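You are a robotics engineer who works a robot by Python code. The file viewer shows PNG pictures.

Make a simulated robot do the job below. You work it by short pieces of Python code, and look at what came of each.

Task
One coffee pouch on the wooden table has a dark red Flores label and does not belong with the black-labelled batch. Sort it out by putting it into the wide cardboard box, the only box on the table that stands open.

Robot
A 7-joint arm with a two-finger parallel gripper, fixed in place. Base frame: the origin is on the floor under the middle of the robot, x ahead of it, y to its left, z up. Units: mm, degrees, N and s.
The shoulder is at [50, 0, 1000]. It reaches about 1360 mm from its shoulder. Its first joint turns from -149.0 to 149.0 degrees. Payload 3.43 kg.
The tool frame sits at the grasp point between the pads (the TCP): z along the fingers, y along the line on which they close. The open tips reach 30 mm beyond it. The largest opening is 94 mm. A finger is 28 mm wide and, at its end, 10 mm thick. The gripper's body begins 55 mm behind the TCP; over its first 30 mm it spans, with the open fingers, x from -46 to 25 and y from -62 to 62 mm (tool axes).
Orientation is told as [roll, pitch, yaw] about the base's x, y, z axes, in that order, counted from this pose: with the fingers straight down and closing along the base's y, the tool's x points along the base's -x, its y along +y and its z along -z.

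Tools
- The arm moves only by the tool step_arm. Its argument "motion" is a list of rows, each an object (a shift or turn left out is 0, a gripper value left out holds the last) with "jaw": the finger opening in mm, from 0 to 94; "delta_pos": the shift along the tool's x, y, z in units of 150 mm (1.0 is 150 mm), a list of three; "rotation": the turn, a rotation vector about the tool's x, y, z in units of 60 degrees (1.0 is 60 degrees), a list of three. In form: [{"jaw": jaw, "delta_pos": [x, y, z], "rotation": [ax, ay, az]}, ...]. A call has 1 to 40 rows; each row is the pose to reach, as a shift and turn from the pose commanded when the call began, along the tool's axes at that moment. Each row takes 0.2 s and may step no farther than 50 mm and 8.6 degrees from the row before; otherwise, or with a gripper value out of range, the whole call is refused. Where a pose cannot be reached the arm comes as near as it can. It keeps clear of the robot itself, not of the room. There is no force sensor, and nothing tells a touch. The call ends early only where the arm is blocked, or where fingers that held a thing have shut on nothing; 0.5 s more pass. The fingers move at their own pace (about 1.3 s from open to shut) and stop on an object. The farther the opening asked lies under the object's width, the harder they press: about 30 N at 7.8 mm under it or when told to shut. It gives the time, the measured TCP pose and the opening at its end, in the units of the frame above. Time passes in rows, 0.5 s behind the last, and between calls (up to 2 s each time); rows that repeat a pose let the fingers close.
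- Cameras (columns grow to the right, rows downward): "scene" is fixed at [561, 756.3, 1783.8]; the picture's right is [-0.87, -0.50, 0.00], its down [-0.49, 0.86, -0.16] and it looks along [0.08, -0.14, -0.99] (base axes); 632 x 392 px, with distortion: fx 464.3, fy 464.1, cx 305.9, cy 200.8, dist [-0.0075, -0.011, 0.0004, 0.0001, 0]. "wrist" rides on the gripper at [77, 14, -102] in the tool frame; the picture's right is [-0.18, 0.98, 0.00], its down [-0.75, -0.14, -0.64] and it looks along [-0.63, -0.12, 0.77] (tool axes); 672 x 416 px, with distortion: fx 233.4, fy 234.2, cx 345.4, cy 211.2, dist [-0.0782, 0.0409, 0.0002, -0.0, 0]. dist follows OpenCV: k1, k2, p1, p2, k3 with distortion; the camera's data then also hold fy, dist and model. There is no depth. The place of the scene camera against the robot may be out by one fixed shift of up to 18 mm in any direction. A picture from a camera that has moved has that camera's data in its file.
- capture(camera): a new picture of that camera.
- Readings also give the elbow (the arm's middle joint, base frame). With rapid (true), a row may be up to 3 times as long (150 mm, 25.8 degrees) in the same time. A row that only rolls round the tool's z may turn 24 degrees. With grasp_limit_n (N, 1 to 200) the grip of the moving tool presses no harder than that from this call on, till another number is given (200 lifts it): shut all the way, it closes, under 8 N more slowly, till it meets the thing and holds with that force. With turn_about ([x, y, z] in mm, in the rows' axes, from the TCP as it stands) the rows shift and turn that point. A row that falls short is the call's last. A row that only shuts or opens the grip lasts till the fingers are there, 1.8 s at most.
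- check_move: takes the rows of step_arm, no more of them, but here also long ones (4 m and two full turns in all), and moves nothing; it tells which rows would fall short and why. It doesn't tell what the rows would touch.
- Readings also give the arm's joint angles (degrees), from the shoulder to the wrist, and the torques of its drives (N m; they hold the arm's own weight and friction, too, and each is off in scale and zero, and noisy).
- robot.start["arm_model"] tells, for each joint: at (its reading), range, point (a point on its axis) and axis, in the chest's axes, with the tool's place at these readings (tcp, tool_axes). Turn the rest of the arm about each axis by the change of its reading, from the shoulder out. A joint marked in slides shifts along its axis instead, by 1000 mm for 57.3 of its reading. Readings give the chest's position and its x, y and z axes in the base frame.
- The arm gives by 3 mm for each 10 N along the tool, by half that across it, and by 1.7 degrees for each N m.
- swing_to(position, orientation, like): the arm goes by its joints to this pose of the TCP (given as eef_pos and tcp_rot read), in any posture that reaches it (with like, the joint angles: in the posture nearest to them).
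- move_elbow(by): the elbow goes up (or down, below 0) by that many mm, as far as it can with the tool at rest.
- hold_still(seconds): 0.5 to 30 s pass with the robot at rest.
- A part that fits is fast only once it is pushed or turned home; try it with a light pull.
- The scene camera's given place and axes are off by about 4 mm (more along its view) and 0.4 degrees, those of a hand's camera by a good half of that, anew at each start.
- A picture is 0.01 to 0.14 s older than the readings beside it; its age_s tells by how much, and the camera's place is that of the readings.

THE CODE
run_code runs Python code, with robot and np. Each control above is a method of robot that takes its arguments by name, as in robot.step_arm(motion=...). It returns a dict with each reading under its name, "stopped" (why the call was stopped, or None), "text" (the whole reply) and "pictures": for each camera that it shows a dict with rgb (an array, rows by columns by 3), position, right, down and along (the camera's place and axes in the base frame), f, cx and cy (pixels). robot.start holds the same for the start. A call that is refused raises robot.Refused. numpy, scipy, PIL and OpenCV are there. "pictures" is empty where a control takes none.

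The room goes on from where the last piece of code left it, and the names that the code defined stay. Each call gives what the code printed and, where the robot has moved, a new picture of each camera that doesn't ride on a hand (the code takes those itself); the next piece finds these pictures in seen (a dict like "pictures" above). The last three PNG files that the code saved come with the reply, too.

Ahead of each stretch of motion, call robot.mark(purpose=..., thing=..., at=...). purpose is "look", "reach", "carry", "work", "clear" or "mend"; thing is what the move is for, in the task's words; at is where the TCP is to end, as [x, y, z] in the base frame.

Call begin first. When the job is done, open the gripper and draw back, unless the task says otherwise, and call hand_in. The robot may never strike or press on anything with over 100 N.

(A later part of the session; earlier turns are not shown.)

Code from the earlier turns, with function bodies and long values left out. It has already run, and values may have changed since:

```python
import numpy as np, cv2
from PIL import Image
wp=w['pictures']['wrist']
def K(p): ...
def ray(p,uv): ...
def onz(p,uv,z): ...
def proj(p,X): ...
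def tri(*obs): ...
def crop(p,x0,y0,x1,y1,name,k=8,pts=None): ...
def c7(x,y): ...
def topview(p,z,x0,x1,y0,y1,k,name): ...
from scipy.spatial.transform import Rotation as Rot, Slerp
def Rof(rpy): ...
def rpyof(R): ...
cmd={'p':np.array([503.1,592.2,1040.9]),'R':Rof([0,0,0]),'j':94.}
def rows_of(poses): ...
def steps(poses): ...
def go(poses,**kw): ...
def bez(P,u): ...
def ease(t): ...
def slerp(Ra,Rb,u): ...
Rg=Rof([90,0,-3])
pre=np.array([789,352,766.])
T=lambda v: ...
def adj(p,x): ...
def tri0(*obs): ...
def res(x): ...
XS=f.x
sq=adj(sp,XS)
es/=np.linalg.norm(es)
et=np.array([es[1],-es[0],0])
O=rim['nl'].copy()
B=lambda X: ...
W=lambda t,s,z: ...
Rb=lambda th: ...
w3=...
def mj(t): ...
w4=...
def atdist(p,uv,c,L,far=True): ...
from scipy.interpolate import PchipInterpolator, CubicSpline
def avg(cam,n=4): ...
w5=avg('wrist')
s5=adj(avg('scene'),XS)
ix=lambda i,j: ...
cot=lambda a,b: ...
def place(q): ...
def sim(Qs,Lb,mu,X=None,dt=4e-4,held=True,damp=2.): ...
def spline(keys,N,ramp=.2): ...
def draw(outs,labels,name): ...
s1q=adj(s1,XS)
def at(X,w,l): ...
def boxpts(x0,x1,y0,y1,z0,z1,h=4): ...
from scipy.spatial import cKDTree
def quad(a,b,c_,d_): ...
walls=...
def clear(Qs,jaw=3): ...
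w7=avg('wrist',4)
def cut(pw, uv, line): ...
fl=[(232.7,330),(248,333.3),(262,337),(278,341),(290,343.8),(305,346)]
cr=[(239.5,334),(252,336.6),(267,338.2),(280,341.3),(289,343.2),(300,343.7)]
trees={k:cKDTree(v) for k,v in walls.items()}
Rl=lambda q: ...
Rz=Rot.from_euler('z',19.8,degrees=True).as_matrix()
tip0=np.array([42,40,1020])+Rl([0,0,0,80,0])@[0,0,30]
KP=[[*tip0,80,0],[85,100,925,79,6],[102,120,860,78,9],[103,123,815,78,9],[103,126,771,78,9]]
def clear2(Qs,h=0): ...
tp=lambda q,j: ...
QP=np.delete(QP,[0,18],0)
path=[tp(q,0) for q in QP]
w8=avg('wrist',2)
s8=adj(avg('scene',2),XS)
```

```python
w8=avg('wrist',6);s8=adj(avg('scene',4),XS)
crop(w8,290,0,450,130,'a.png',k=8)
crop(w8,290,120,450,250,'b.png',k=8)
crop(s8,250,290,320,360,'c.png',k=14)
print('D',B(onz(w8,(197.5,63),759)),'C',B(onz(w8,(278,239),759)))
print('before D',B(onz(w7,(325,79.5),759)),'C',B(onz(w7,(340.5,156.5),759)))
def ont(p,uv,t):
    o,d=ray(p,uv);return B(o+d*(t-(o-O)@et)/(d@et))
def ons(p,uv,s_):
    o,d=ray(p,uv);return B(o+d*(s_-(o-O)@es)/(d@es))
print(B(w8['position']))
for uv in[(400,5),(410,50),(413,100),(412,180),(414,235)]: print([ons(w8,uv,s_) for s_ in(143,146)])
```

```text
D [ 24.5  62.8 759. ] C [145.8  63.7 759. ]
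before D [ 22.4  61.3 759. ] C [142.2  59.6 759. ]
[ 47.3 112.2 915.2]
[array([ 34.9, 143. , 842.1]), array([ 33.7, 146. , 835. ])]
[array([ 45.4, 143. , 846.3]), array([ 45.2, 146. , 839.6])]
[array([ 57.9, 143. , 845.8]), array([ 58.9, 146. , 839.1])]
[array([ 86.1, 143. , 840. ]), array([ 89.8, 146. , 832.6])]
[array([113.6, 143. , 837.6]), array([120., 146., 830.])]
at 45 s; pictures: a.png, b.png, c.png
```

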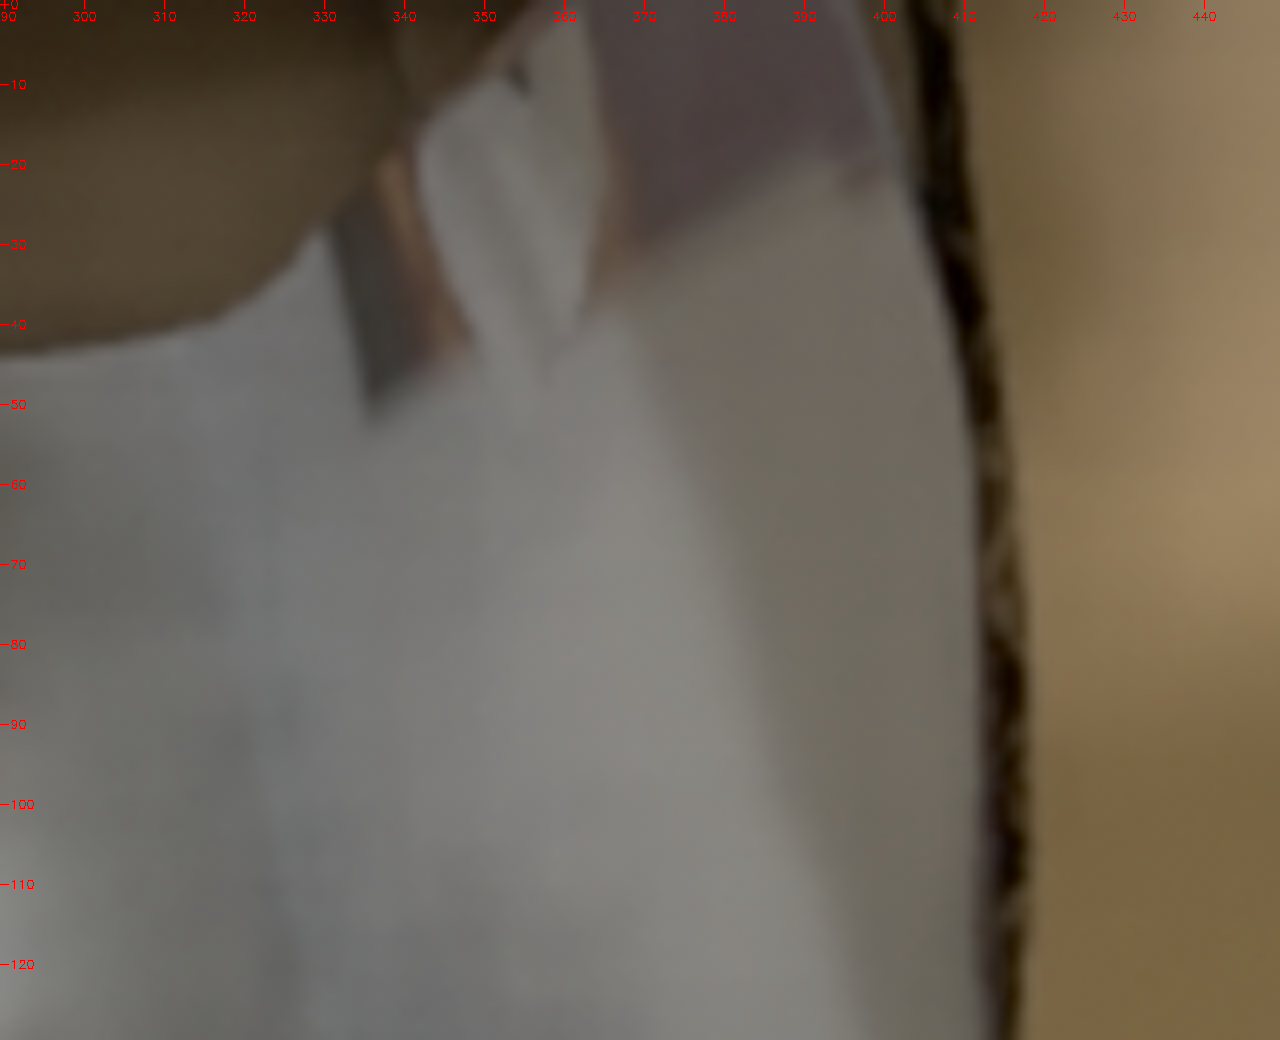

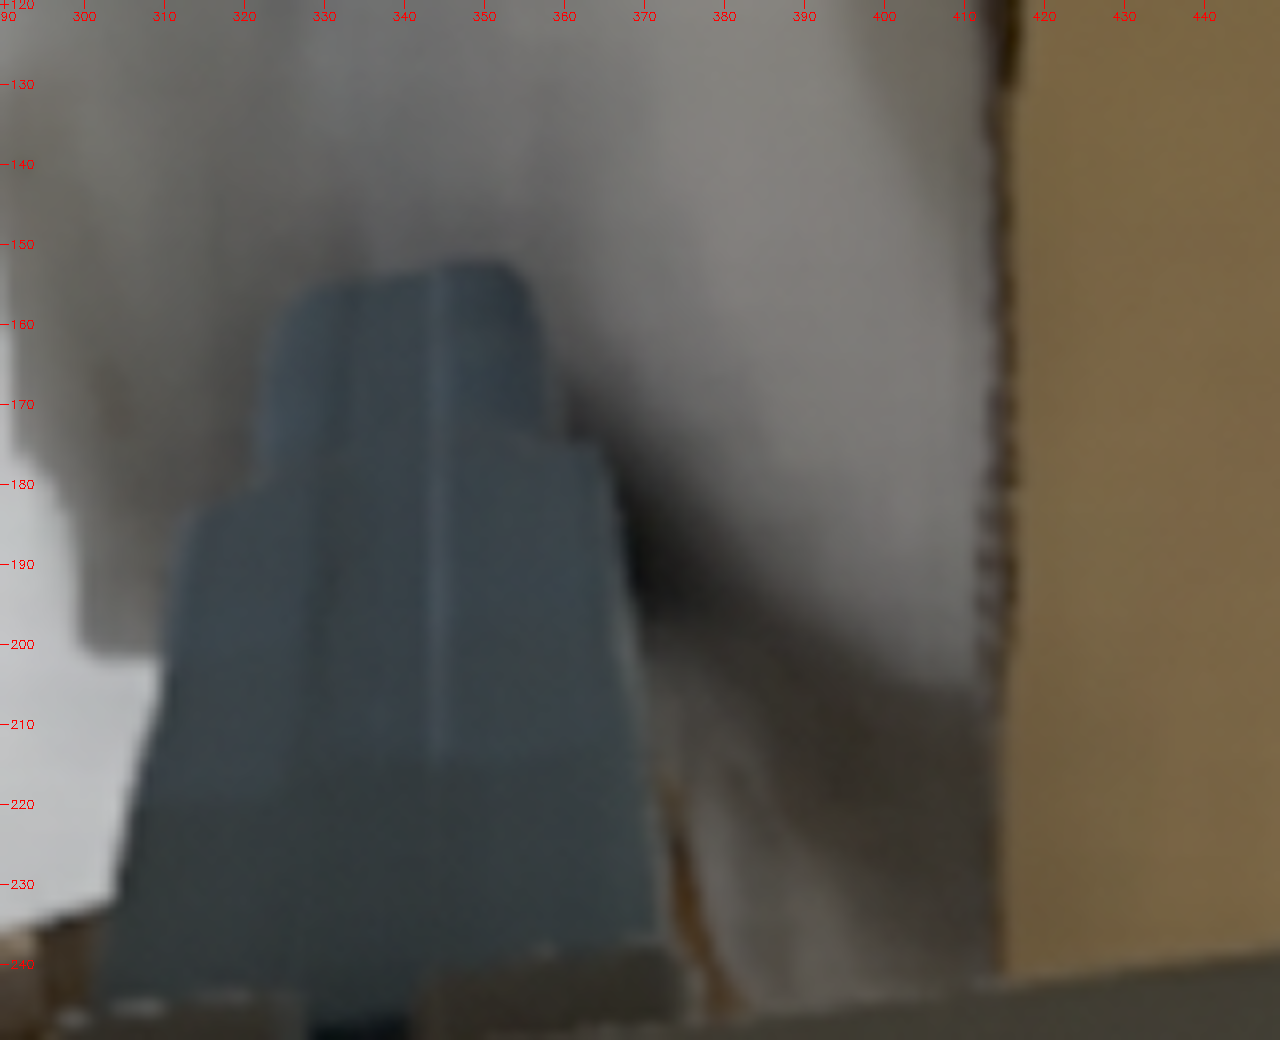

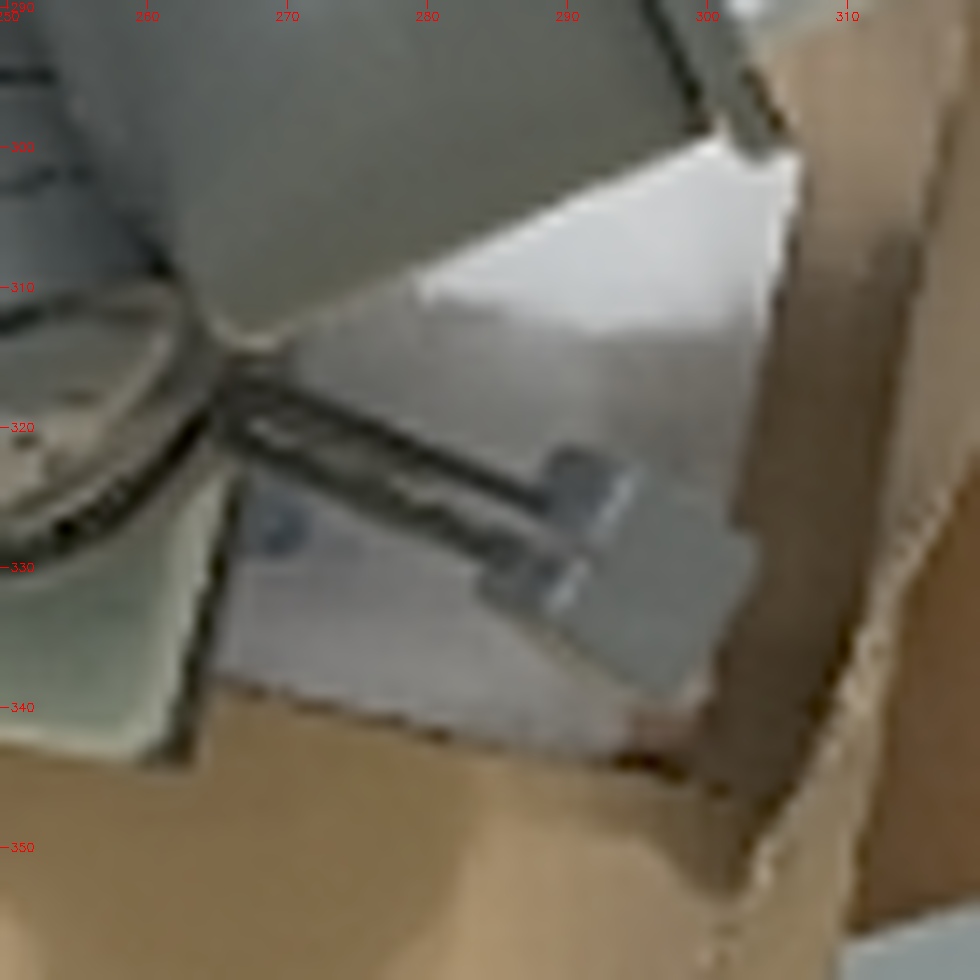

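```python
p5=W(42,48,845);R5=Rb(73)
def intool(p,uv,pp,RR,ax,val):
    o,d=ray(p,uv);o=RR.T@(o-pp);d=RR.T@d;return (o+d*(val-o[ax])/d[ax]).round()
for uv,z in[((277.5,266.5),-85),((276,282),-85),((276,287),-57)]:print('block',intool(s5,uv,p5,R5,2,z))
for uv in[(316,30),(307.5,42),(307.5,46.5)]:print('block',intool(s1q,uv,pre,Rg,0,-46))
parts={'tips':boxpts(-14,14,-10,10,4,30),'fing':boxpts(-15,15,-17,17,-55,4),'body':boxpts(-25,25,-48,48,-110,-56),'block':boxpts(-46,-25,-24,24,-90,-55),'cam':boxpts(66,104,-5,33,-135,-90),'brk':boxpts(30,68,0,20,-135,-110)}
Rl2=lambda q:Rl(q)@Rot.from_euler('z',q[5],degrees=True).as_matrix()
def cl(q):
    return {k:min((round(t.query(q[:3]+(P-[0,0,30])@Rl2(q).T)[0].min()),w_) for w_,t in trees.items()) for k,P in parts.items()},round((q[:3]+(parts['tips']-[0,0,30])@Rl2(q).T)[:,2].min(),1)
for q in [[103,126,773,78,9,0],[100,140,769,68,8,0],[100,146,770,62,7,0],[100,144,770,62,5,15],[100,144,770,62,3,25],[100,146,771,58,3,20]]: print(q,cl(np.array(q,float)))
```

```text
block [-44. -19. -85.]
block [-41.  10. -85.]
block [-41.  12. -57.]
block [-46.   8. -98.]
block [-46.   9. -62.]
block [-46. -13. -62.]
[103, 126, 773, 78, 9, 0] ({'tips': (36, 'right'), 'fing': (13, 'flap'), 'body': (29, 'flap'), 'block': (13, 'right'), 'cam': (15, 'left'), 'brk': (56, 'left')}, np.float64(768.8))
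[100, 140, 769, 68, 8, 0] ({'tips': (39, 'flap'), 'fing': (11, 'flap'), 'body': (25, 'right'), 'block': (10, 'right'), 'cam': (9, 'left'), 'brk': (50, 'left')}, np.float64(763.3))
[100, 146, 770, 62, 7, 0] ({'tips': (37, 'flap'), 'fing': (11, 'flap'), 'body': (26, 'right'), 'block': (9, 'right'), 'cam': (7, 'left'), 'brk': (49, 'left')}, np.float64(763.6))
[100, 144, 770, 62, 5, 15] ({'tips': (36, 'flap'), 'fing': (11, 'flap'), 'body': (27, 'flap'), 'block': (15, 'right'), 'cam': (7, 'left'), 'brk': (47, 'left')}, np.float64(762.8))
[100, 144, 770, 62, 3, 25] ({'tips': (36, 'flap'), 'fing': (10, 'flap'), 'body': (27, 'flap'), 'block': (17, 'right'), 'cam': (4, 'left'), 'brk': (44, 'left')}, np.float64(762.5))
[100, 146, 771, 58, 3, 20] ({'tips': (35, 'flap'), 'fing': (12, 'flap'), 'body': (29, 'flap'), 'block': (17, 'right'), 'cam': (5, 'left'), 'brk': (44, 'left')}, np.float64(763.0))
at 45 s; pictures: none, as the robot has not moved
```

```python
qa=np.array([103,126,773,78,9,0.]);qb=np.array([102,146,770,62,7,8.])
QT=[qa+(qb-qa)*ease(i/6) for i in range(1,7)]
m=min(v[0] for q in QT for v in cl(q)[0].values());print(m,cl(qb))
tp2=lambda q,j:(W(*(q[:3]-Rl2(q)@[0,0,30])),Rz@Rl2(q),j)
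if m>=7:
    path=[tp2(q,None) for q in QT]
    robot.mark(purpose='mend',thing='Flores coffee pouch, raised end down into the open box',at=path[-1][0].tolist())
    r=go(path)
    w9=avg('wrist',3);s9=adj(avg('scene',2),XS)
    crop(s9,180,200,380,392,'a.png',k=6)
    Image.fromarray(w9['rgb']).resize((1344,832),Image.LANCZOS).save('wrist.png')
```

```text
9 ({'tips': (36, 'flap'), 'fing': (10, 'flap'), 'body': (27, 'flap'), 'block': (9, 'right'), 'cam': (12, 'left'), 'brk': (52, 'left')}, np.float64(763.0))
t: 46.8
eef_pos: [597.5, 888.9, 796.5]
tcp_rot: [27.0, 10.7, 12.8]
grip_width: 0.0
joint angles: [-53.4, 88.4, 14.5, 14.5, 27.4, -78.7, 40.2]
joint torques: [-4.43, 32.09, 0.77, 1.09, 0.51, 0.07, -0.08]
elbow: [590.1, 726.6, 972.6]
joints allow a turn about the tool's z of: [130.0, -210.0]
chest position: [-0.8, 0.2, 999.7]
chest axes: [[1.0, 0.0, 0.0], [0.0, 1.0, 0.0], [0.0, 0.0, 1.0]]
at 47 s; pictures: scene, a.png, wrist.png
```

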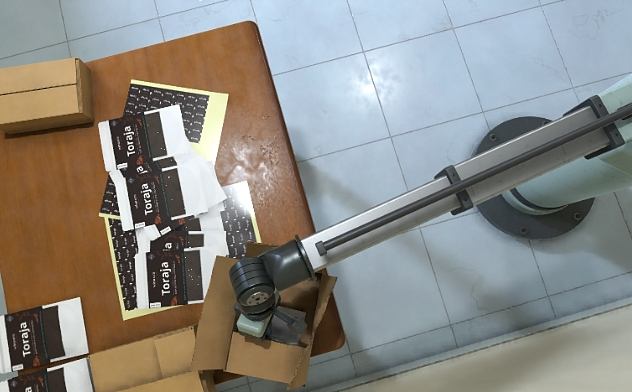

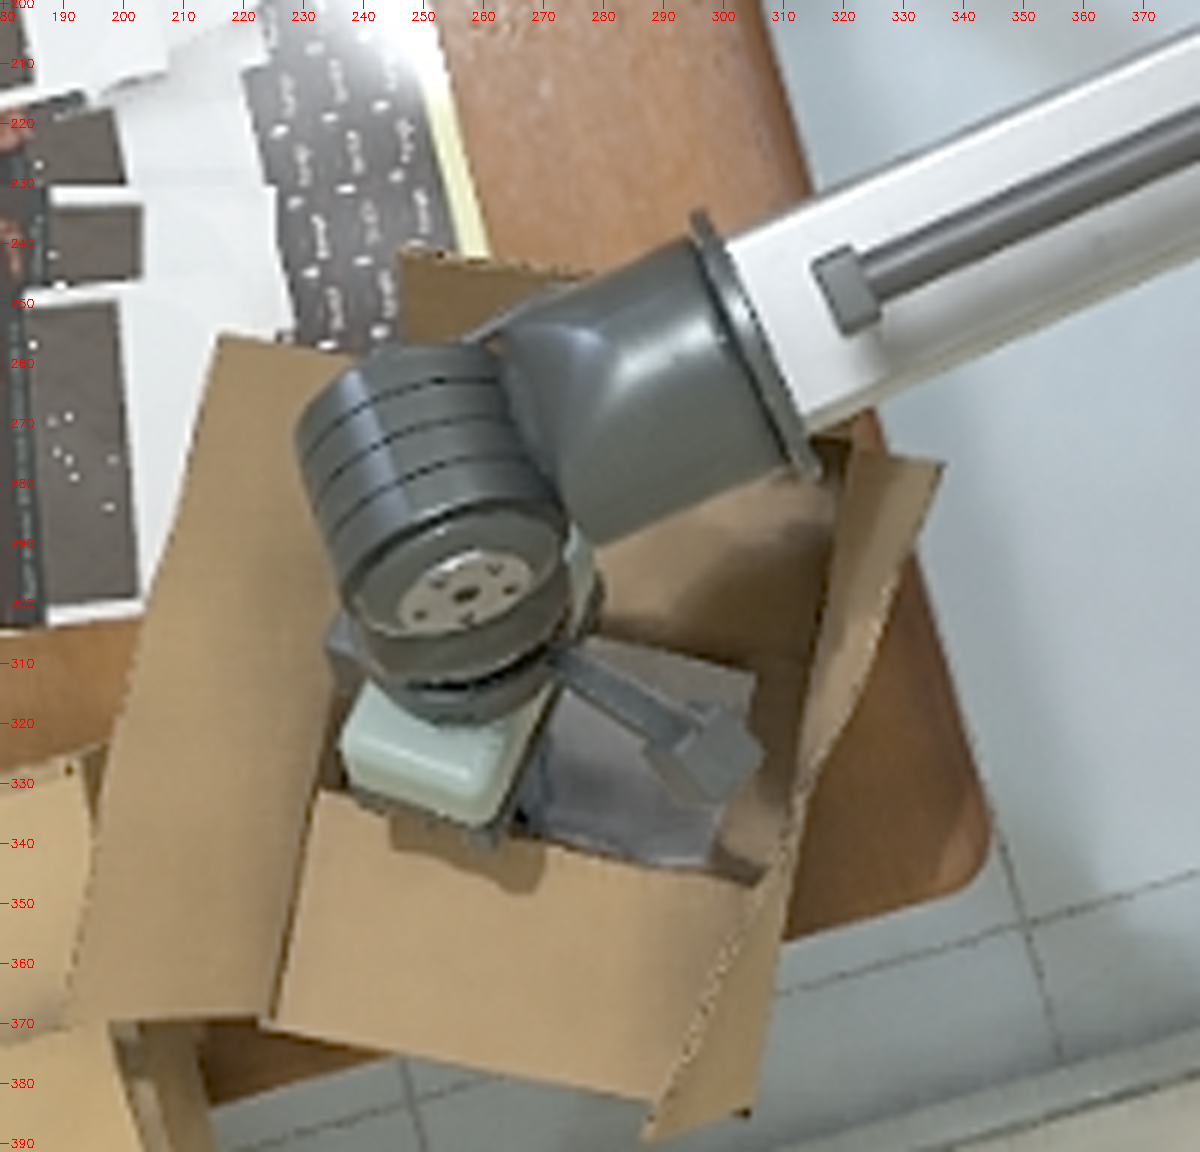

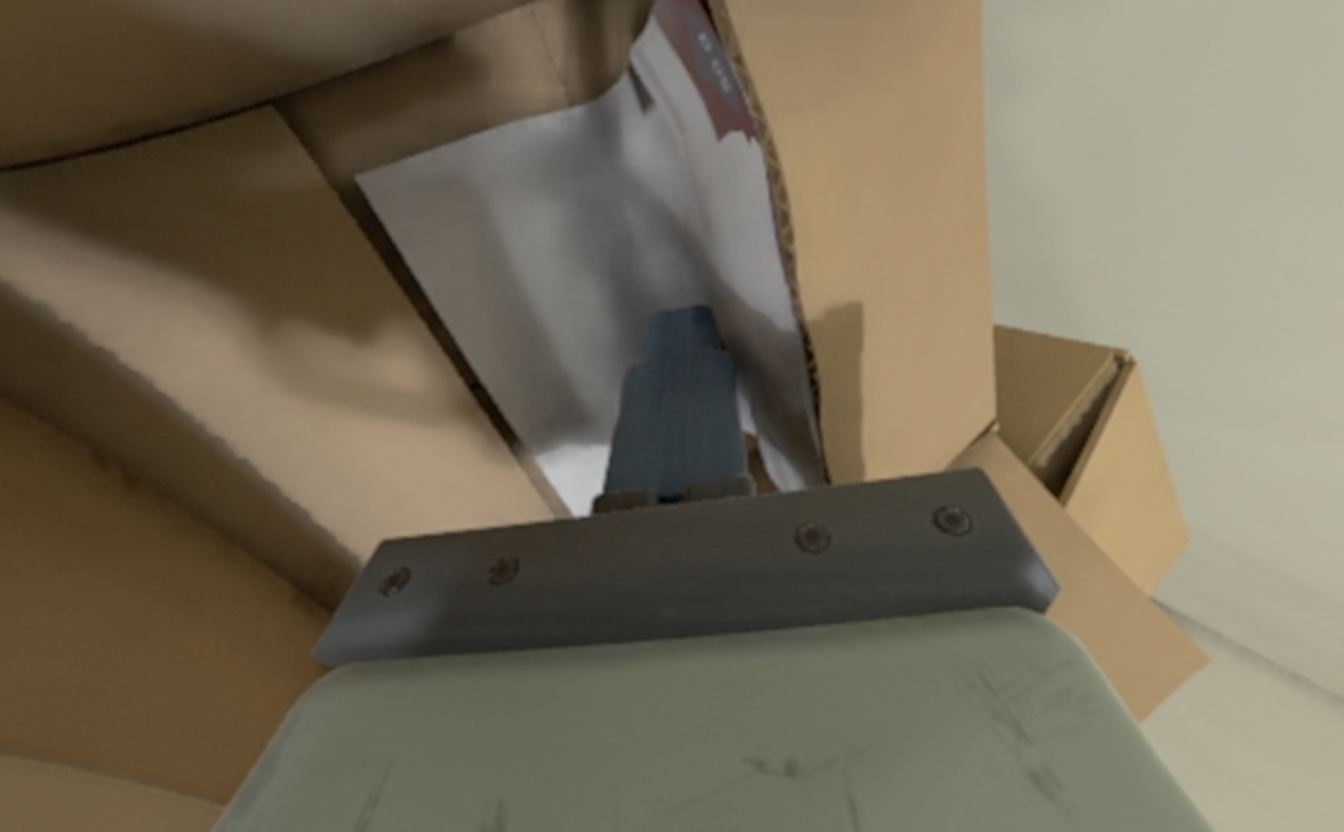

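```python
w9=avg('wrist',4);s9=adj(avg('scene',4),XS)
X,e=tri((s9,(305.5,311.7)),(w9,(177,87.5)));print('D',B(X),e)
X,e=tri((s8,(306.7,300.5)),(w8,(197.5,63)));print('D before',B(X),e)
X,e=tri((w7,(325,79.5)),(w8,(197.5,63)));print('D before ww',B(X),e)
for nm,obs in {'slit a':[(wp,(496,117.7)),(w4,(333,101.5))],'slit b':[(wp,(538.5,98)),(w5,(412,155)),(w3,(330,91))]}.items():
    X,e=tri(*obs);print(nm,B(X),e)
crop(w9,260,0,440,130,'a.png',k=7)
crop(w9,260,120,440,260,'b.png',k=7)
```

```text
D [ 20.9  87.  758.8] [1.2, 1.2]
D before [ 23.   63.5 759.3] [1.7, 1.7]
D before ww [ 23.5  61.4 753.9] [0.4, 0.4]
slit a [ 79.9  77.  756.4] [1.3, 1.3]
slit b [ 82.7 141.  753.4] [1.7, 1.8, 0.7]
at 47 s; pictures: a.png, b.png
```

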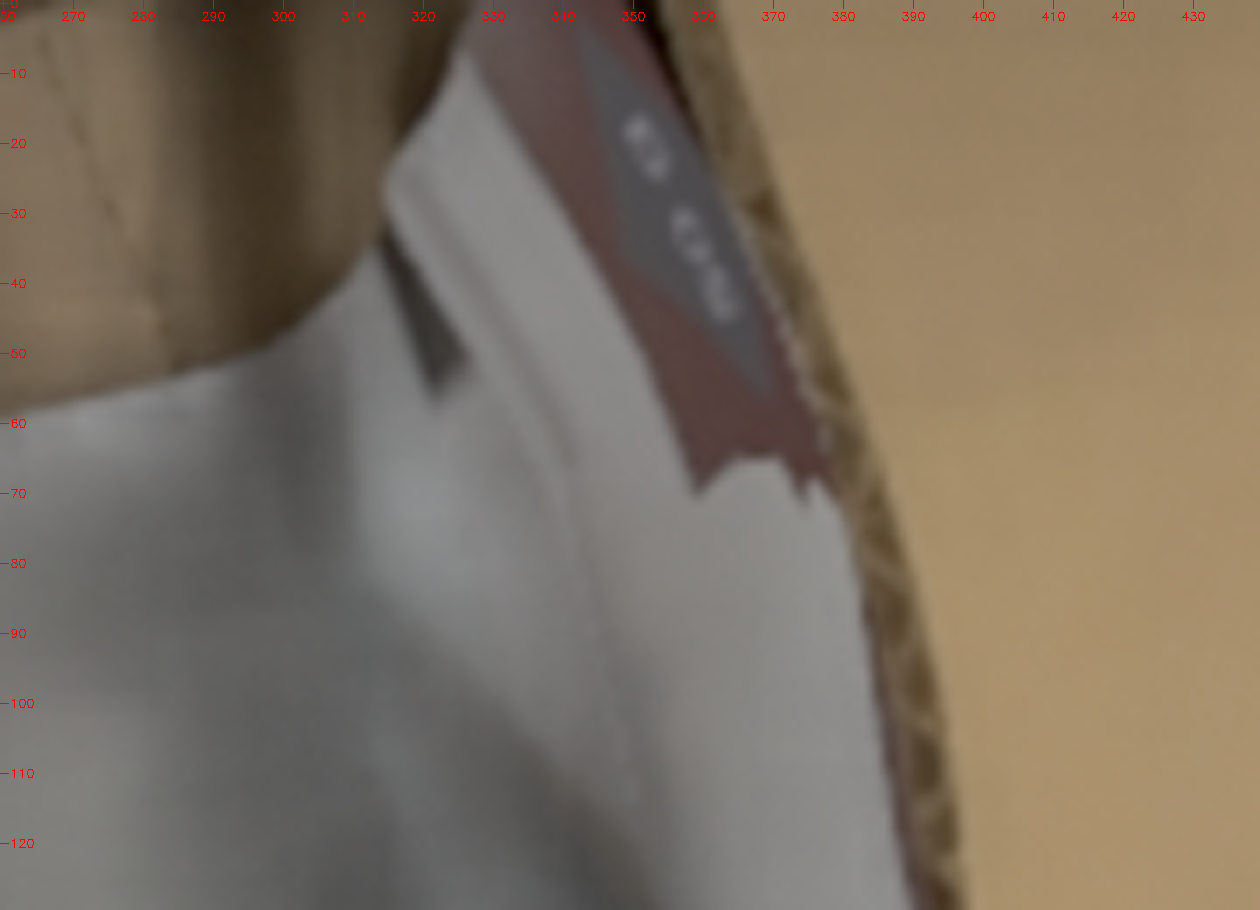

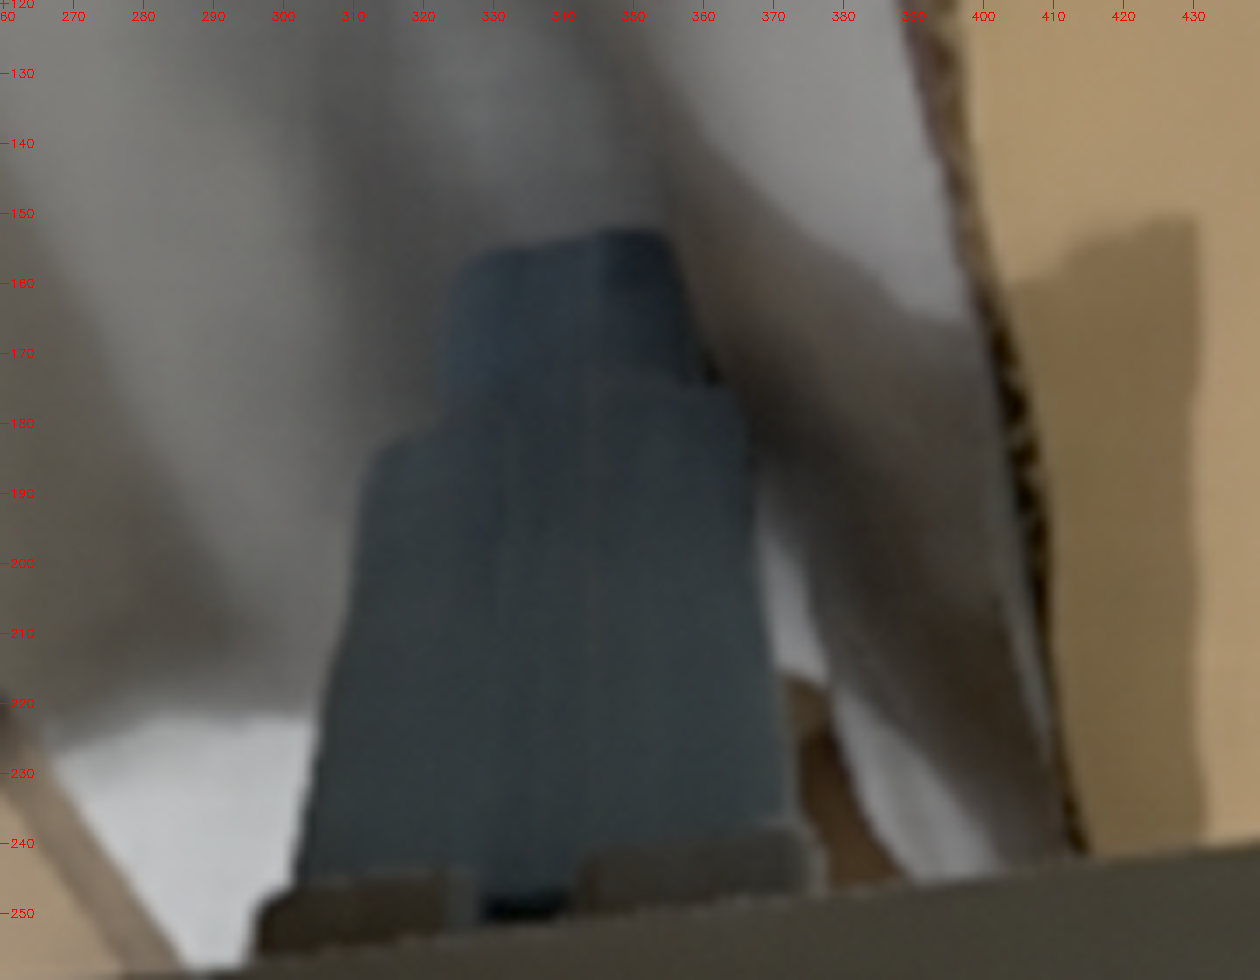

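```python
for q in [[74,112,761,88,17,0],[74,90,761,88,17,0],[74,55,761,90,17,0],[80,112,760,88,15,0],[80,55,760,90,15,0],[80,42,761,98,15,0],[78,112,761,88,17,0],[78,112,761,88,17,-10]]: print(q,cl(np.array(q,float)))
print(cmd['p'],r['eef_pos'])
```

```text
[74, 112, 761, 88, 17, 0] ({'tips': (56, 'flap'), 'fing': (17, 'flap'), 'body': (5, 'flap'), 'block': (10, 'flap'), 'cam': (6, 'left'), 'brk': (44, 'left')}, np.float64(756.6))
[74, 90, 761, 88, 17, 0] ({'tips': (59, 'left'), 'fing': (39, 'flap'), 'body': (10, 'flap'), 'block': (18, 'right'), 'cam': (8, 'left'), 'brk': (49, 'left')}, np.float64(756.6))
[74, 55, 761, 90, 17, 0] ({'tips': (43, 'near'), 'fing': (36, 'near'), 'body': (12, 'near'), 'block': (18, 'right'), 'cam': (14, 'left'), 'brk': (57, 'left')}, np.float64(756.9))
[80, 112, 760, 88, 15, 0] ({'tips': (56, 'flap'), 'fing': (17, 'flap'), 'body': (6, 'flap'), 'block': (10, 'flap'), 'cam': (3, 'left'), 'brk': (44, 'left')}, np.float64(756.0))
[80, 55, 760, 90, 15, 0] ({'tips': (43, 'near'), 'fing': (36, 'near'), 'body': (12, 'near'), 'block': (16, 'right'), 'cam': (14, 'left'), 'brk': (57, 'left')}, np.float64(756.4))
[80, 42, 761, 98, 15, 0] ({'tips': (30, 'near'), 'fing': (27, 'near'), 'body': (14, 'near'), 'block': (15, 'right'), 'cam': (11, 'left'), 'brk': (54, 'left')}, np.float64(756.0))
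[78, 112, 761, 88, 17, 0] ({'tips': (55, 'flap'), 'fing': (17, 'flap'), 'body': (5, 'flap'), 'block': (9, 'flap'), 'cam': (7, 'left'), 'brk': (47, 'left')}, np.float64(756.6))
[78, 112, 761, 88, 17, -10] ({'tips': (56, 'flap'), 'fing': (15, 'flap'), 'body': (6, 'flap'), 'block': (3, 'flap'), 'cam': (8, 'left'), 'brk': (48, 'left')}, np.float64(756.2))
[597.67934081 890.2886918  796.29098706] [597.5, 888.9, 796.5]
at 47 s; pictures: none, as the robot has not moved
```

```python
def lowq(q):
    q=np.array(q,float);q[2]-=((parts['tips']-[0,0,30])@Rl2(q).T)[:,2].min();return q
KD=[[102,146,763,62,7,8],[88,129,763,69,14,4],[80,114,756.5,75,18,0],[79,103,756.3,77,18,0],[79,92,756.3,79,18,0]]
KD=np.array(KD,float);d=np.r_[0,np.cumsum(np.linalg.norm(np.diff(KD[:,:3],axis=0),axis=1))];pc=PchipInterpolator(d/d[-1],KD)
QD=[lowq(pc(ease(i/11))) for i in range(1,12)]
for q in QD: c_,zl=cl(q);print(q.round(),min((v,k) for k,v in c_.items()),zl)
m=min(v[0] for q in QD for v in cl(q)[0].values())
if m>=7:
    path=[tp2(q,None) for q in QD]
    robot.mark(purpose='mend',thing='Flores coffee pouch, drawn flat onto the box floor',at=path[-1][0].tolist())
    r=go(path)
    w10=avg('wrist',2);s10=adj(avg('scene',2),XS)
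    crop(s10,180,200,380,392,'a.png',k=6)
    Image.fromarray(w10['rgb']).resize((1344,832),Image.LANCZOS).save('wrist.png')
```

```text
[101. 145. 770.  62.   7.   8.] ((9, 'right'), 'block') 763.0
[ 98. 142. 770.  64.   9.   7.] ((10, 'right'), 'block') 763.0
[ 95. 138. 770.  65.  11.   6.] ((11, 'right'), 'block') 763.0
[ 90. 132. 770.  68.  13.   5.] ((12, 'right'), 'block') 763.0
[ 85. 125. 769.  71.  15.   3.] ((12, 'right'), 'block') 762.0
[ 81. 118. 765.  74.  18.   0.] ((10, 'right'), 'block') 757.6
[ 79. 110. 763.  76.  18.   0.] ((11, 'right'), 'block') 756.4
[ 79. 103. 763.  77.  18.   0.] ((11, 'right'), 'block') 756.3
[ 79.  97. 763.  78.  18.   0.] ((11, 'right'), 'block') 756.3
[ 79.  93. 762.  79.  18.   0.] ((11, 'right'), 'block') 756.3
[ 79.  92. 762.  79.  18.   0.] ((11, 'right'), 'block') 756.3
t: 49.6
eef_pos: [597.8, 841.7, 790.6]
tcp_rot: [11.2, 18.1, 19.9]
grip_width: 0.0
joint angles: [-53.2, 88.7, 15.2, 15.2, 19.4, -97.4, 36.1]
joint torques: [-3.56, 31.42, 0.44, 0.79, 0.06, -0.56, 0.0]
elbow: [607.6, 743.6, 978.7]
joints allow a turn about the tool's z of: [130.0, -200.0]
chest position: [-0.8, 0.1, 999.7]
chest axes: [[1.0, 0.0, 0.0], [0.0, 1.0, 0.0001], [0.0, -0.0001, 1.0]]
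at 50 s; pictures: scene, a.png, wrist.png
```

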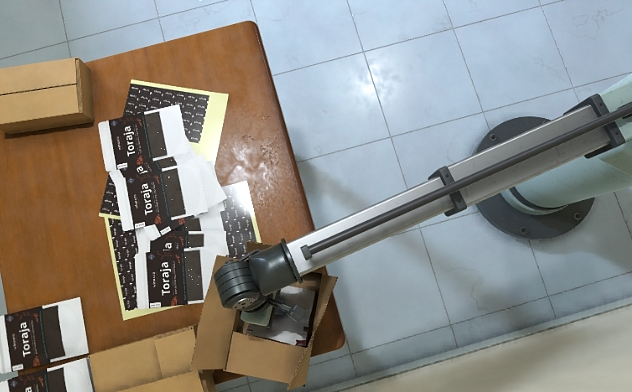

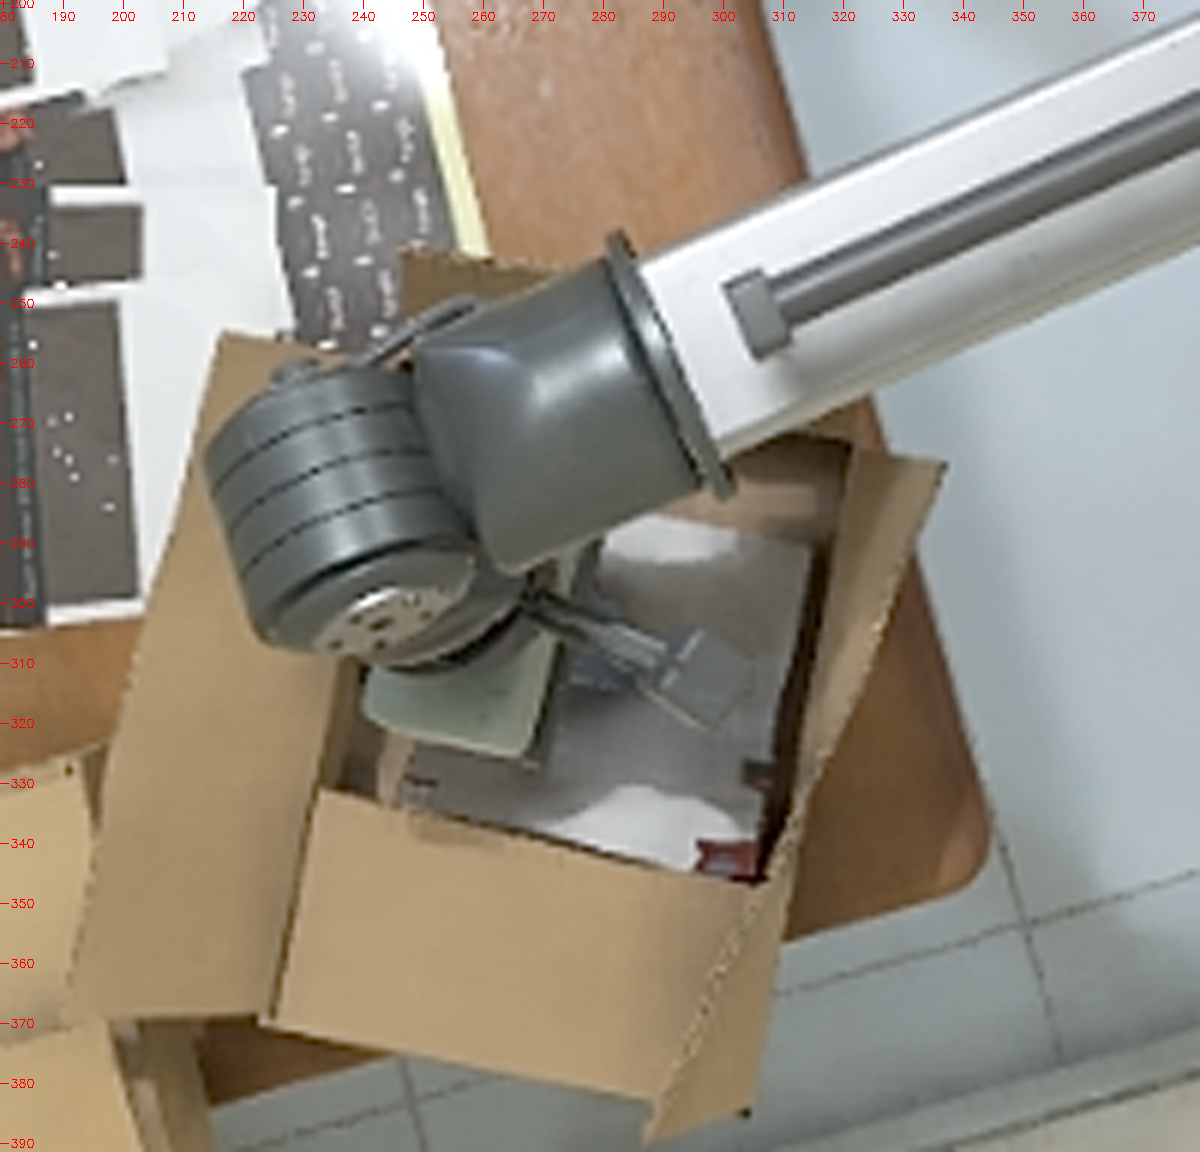

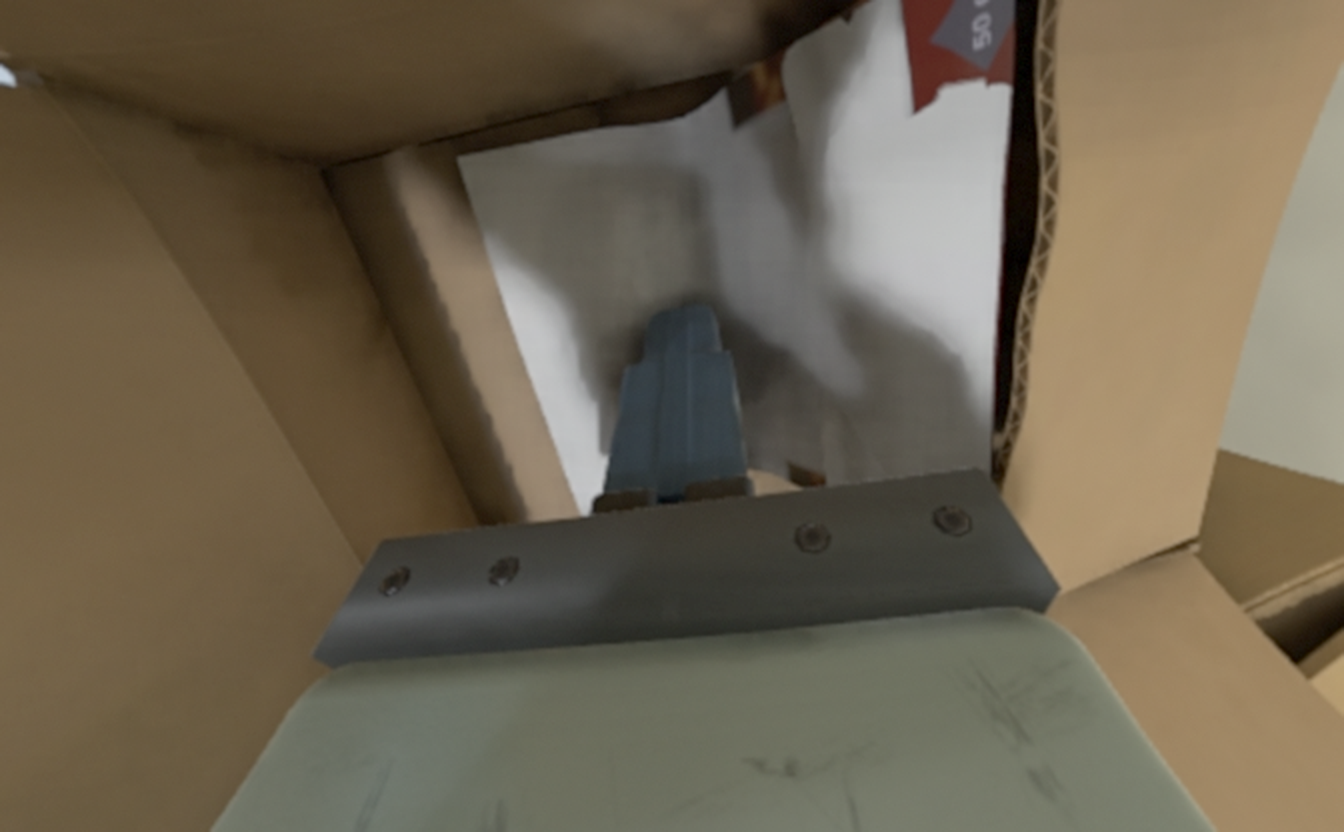

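```python
X,e=tri((s10,(315,290.5)),(w10,(228,78)));print('D',B(X),e,'edge R',B(onz(w10,(288,256),757)))
sb=min(B(X)[1],B(onz(w10,(288,256),757))[1]);dd=float(np.clip(sb-11,0,30));print(dd)
qa=KD[-1];qb=np.array([82,92-dd,756.3,87,17,0])
QE=[lowq(qa+(qb-qa)*ease(i/6)) for i in range(1,7)]
m=min(v[0] for q in QE for v in cl(q)[0].values());print(m,cl(QE[-1]))
if m>=7:
    path=[tp2(q,None) for q in QE]
    robot.mark(purpose='mend',thing='Flores coffee pouch, drawn flat onto the box floor',at=path[-1][0].tolist())
    r=go(path)
    w11=avg('wrist',2);s11=adj(avg('scene',2),XS)
    crop(s11,180,200,380,392,'a.png',k=6)
    Image.fromarray(w11['rgb']).resize((1344,832),Image.LANCZOS).save('wrist.png')
```

```text
D [  8.3  39.6 758.9] [1.0, 1.0] edge R [128.8  34.9 757. ]
23.9
11 ({'tips': (54, 'right'), 'fing': (40, 'right'), 'body': (19, 'near'), 'block': (11, 'right'), 'cam': (20, 'left'), 'brk': (63, 'left')}, np.float64(756.3))
t: 51.9
eef_pos: [606.9, 822.0, 789.6]
tcp_rot: [3.0, 16.9, 19.8]
grip_width: 0.0
joint angles: [-53.6, 89.0, 15.3, 15.3, 12.1, -101.3, 35.3]
joint torques: [-2.69, 30.4, 0.56, 0.01, -0.32, -0.52, 0.03]
elbow: [603.1, 754.3, 980.7]
joints allow a turn about the tool's z of: [130.0, -200.0]
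chest position: [-0.9, 0.2, 999.7]
chest axes: [[1.0, 0.0, 0.0001], [0.0, 1.0, 0.0], [-0.0001, 0.0, 1.0]]
at 54 s; pictures: scene, a.png, wrist.png
```

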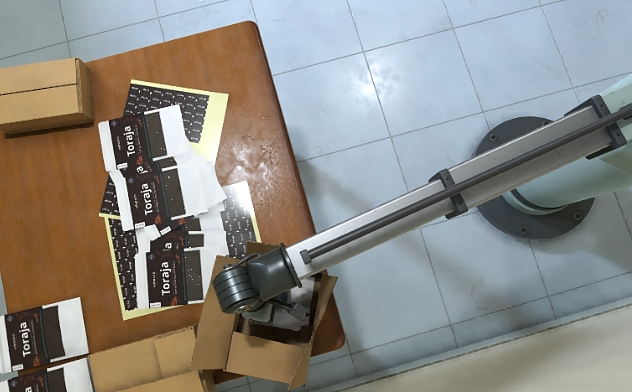

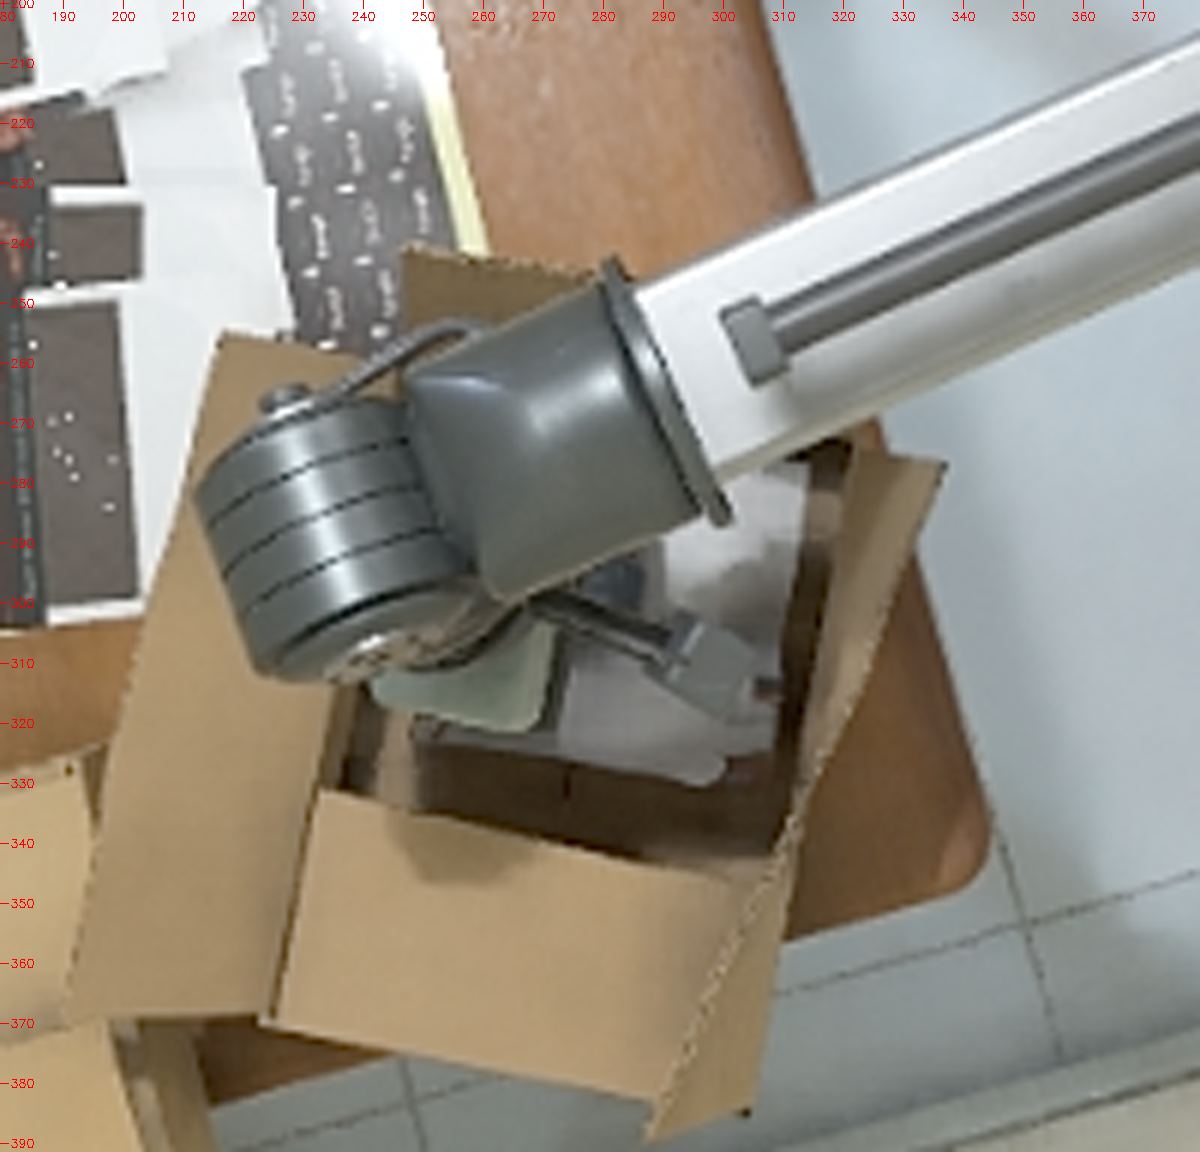

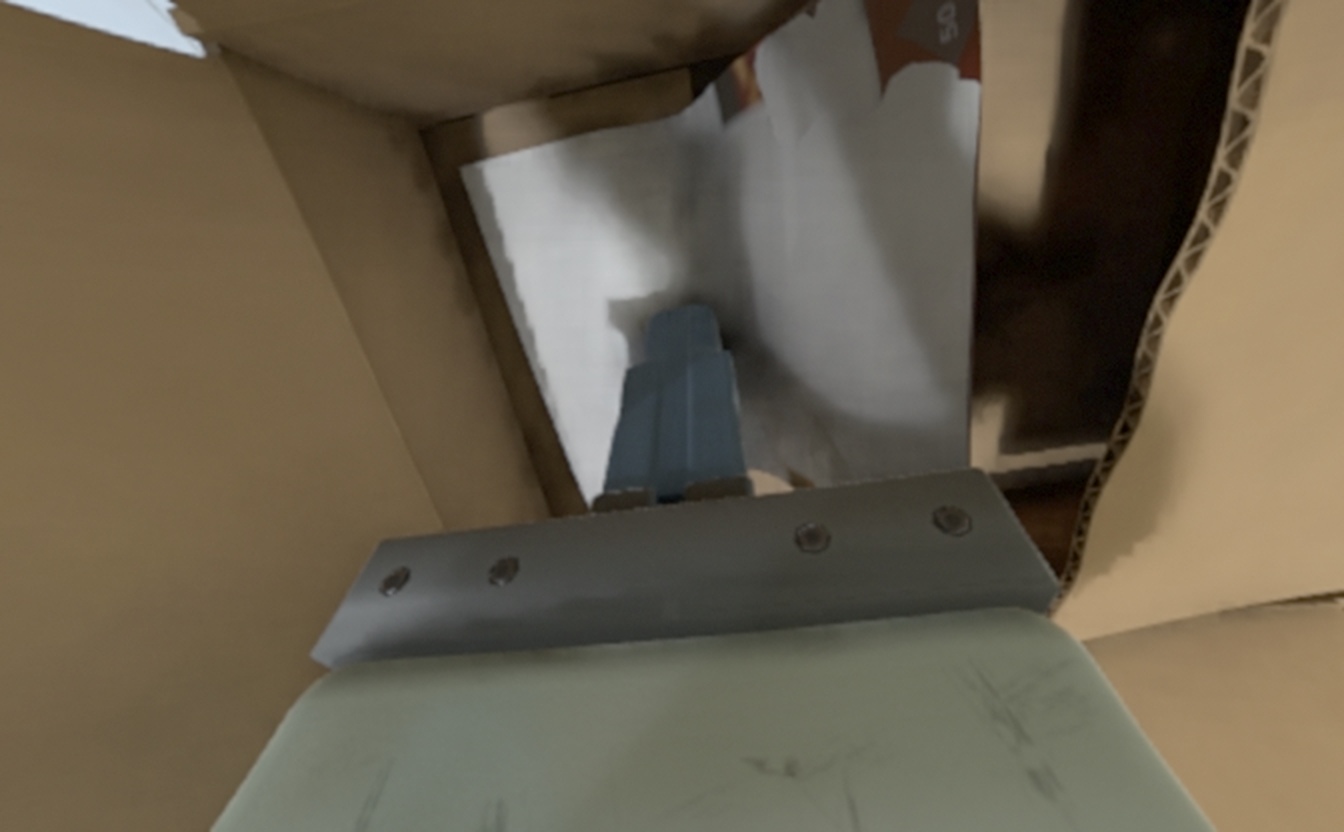

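```python
KU=np.array([QE[-1],[84,66,830,87,16,0],[78,58,910,86,11,0],[50,35,1005,84,0,0]],float)
QU=spline(KU,15,.4)[1:]
m=min(v[0] for q in QU for v in cl(q)[0].values());print(m)
if m>=7:
    path=[tp2(q,94 if q[2]>905 else None) for q in QU]
    robot.mark(purpose='clear',thing='Flores coffee pouch',at=path[-1][0].tolist())
    r=go(path)
    w12=avg('wrist',2);s12=adj(avg('scene',2),XS)
    crop(s12,180,200,380,392,'a.png',k=6)
    crop(w12,190,20,560,280,'b.png',k=4)
```

```text
12
t: 56.9
eef_pos: [580.0, 776.2, 1034.5]
tcp_rot: [6.0, 0.0, 19.7]
grip_width: 94.0
joint angles: [-54.7, 104.2, 13.1, 13.1, 5.0, -100.6, 36.0]
joint torques: [-3.61, 29.62, 11.84, 8.51, 0.01, -0.25, 0.03]
elbow: [532.6, 677.9, 1210.7]
joints allow a turn about the tool's z of: [130.0, -200.0]
chest position: [-0.8, 0.2, 999.7]
chest axes: [[1.0, 0.0, 0.0], [0.0, 1.0, 0.0], [0.0, 0.0, 1.0]]
at 57 s; pictures: scene, a.png, b.png
```

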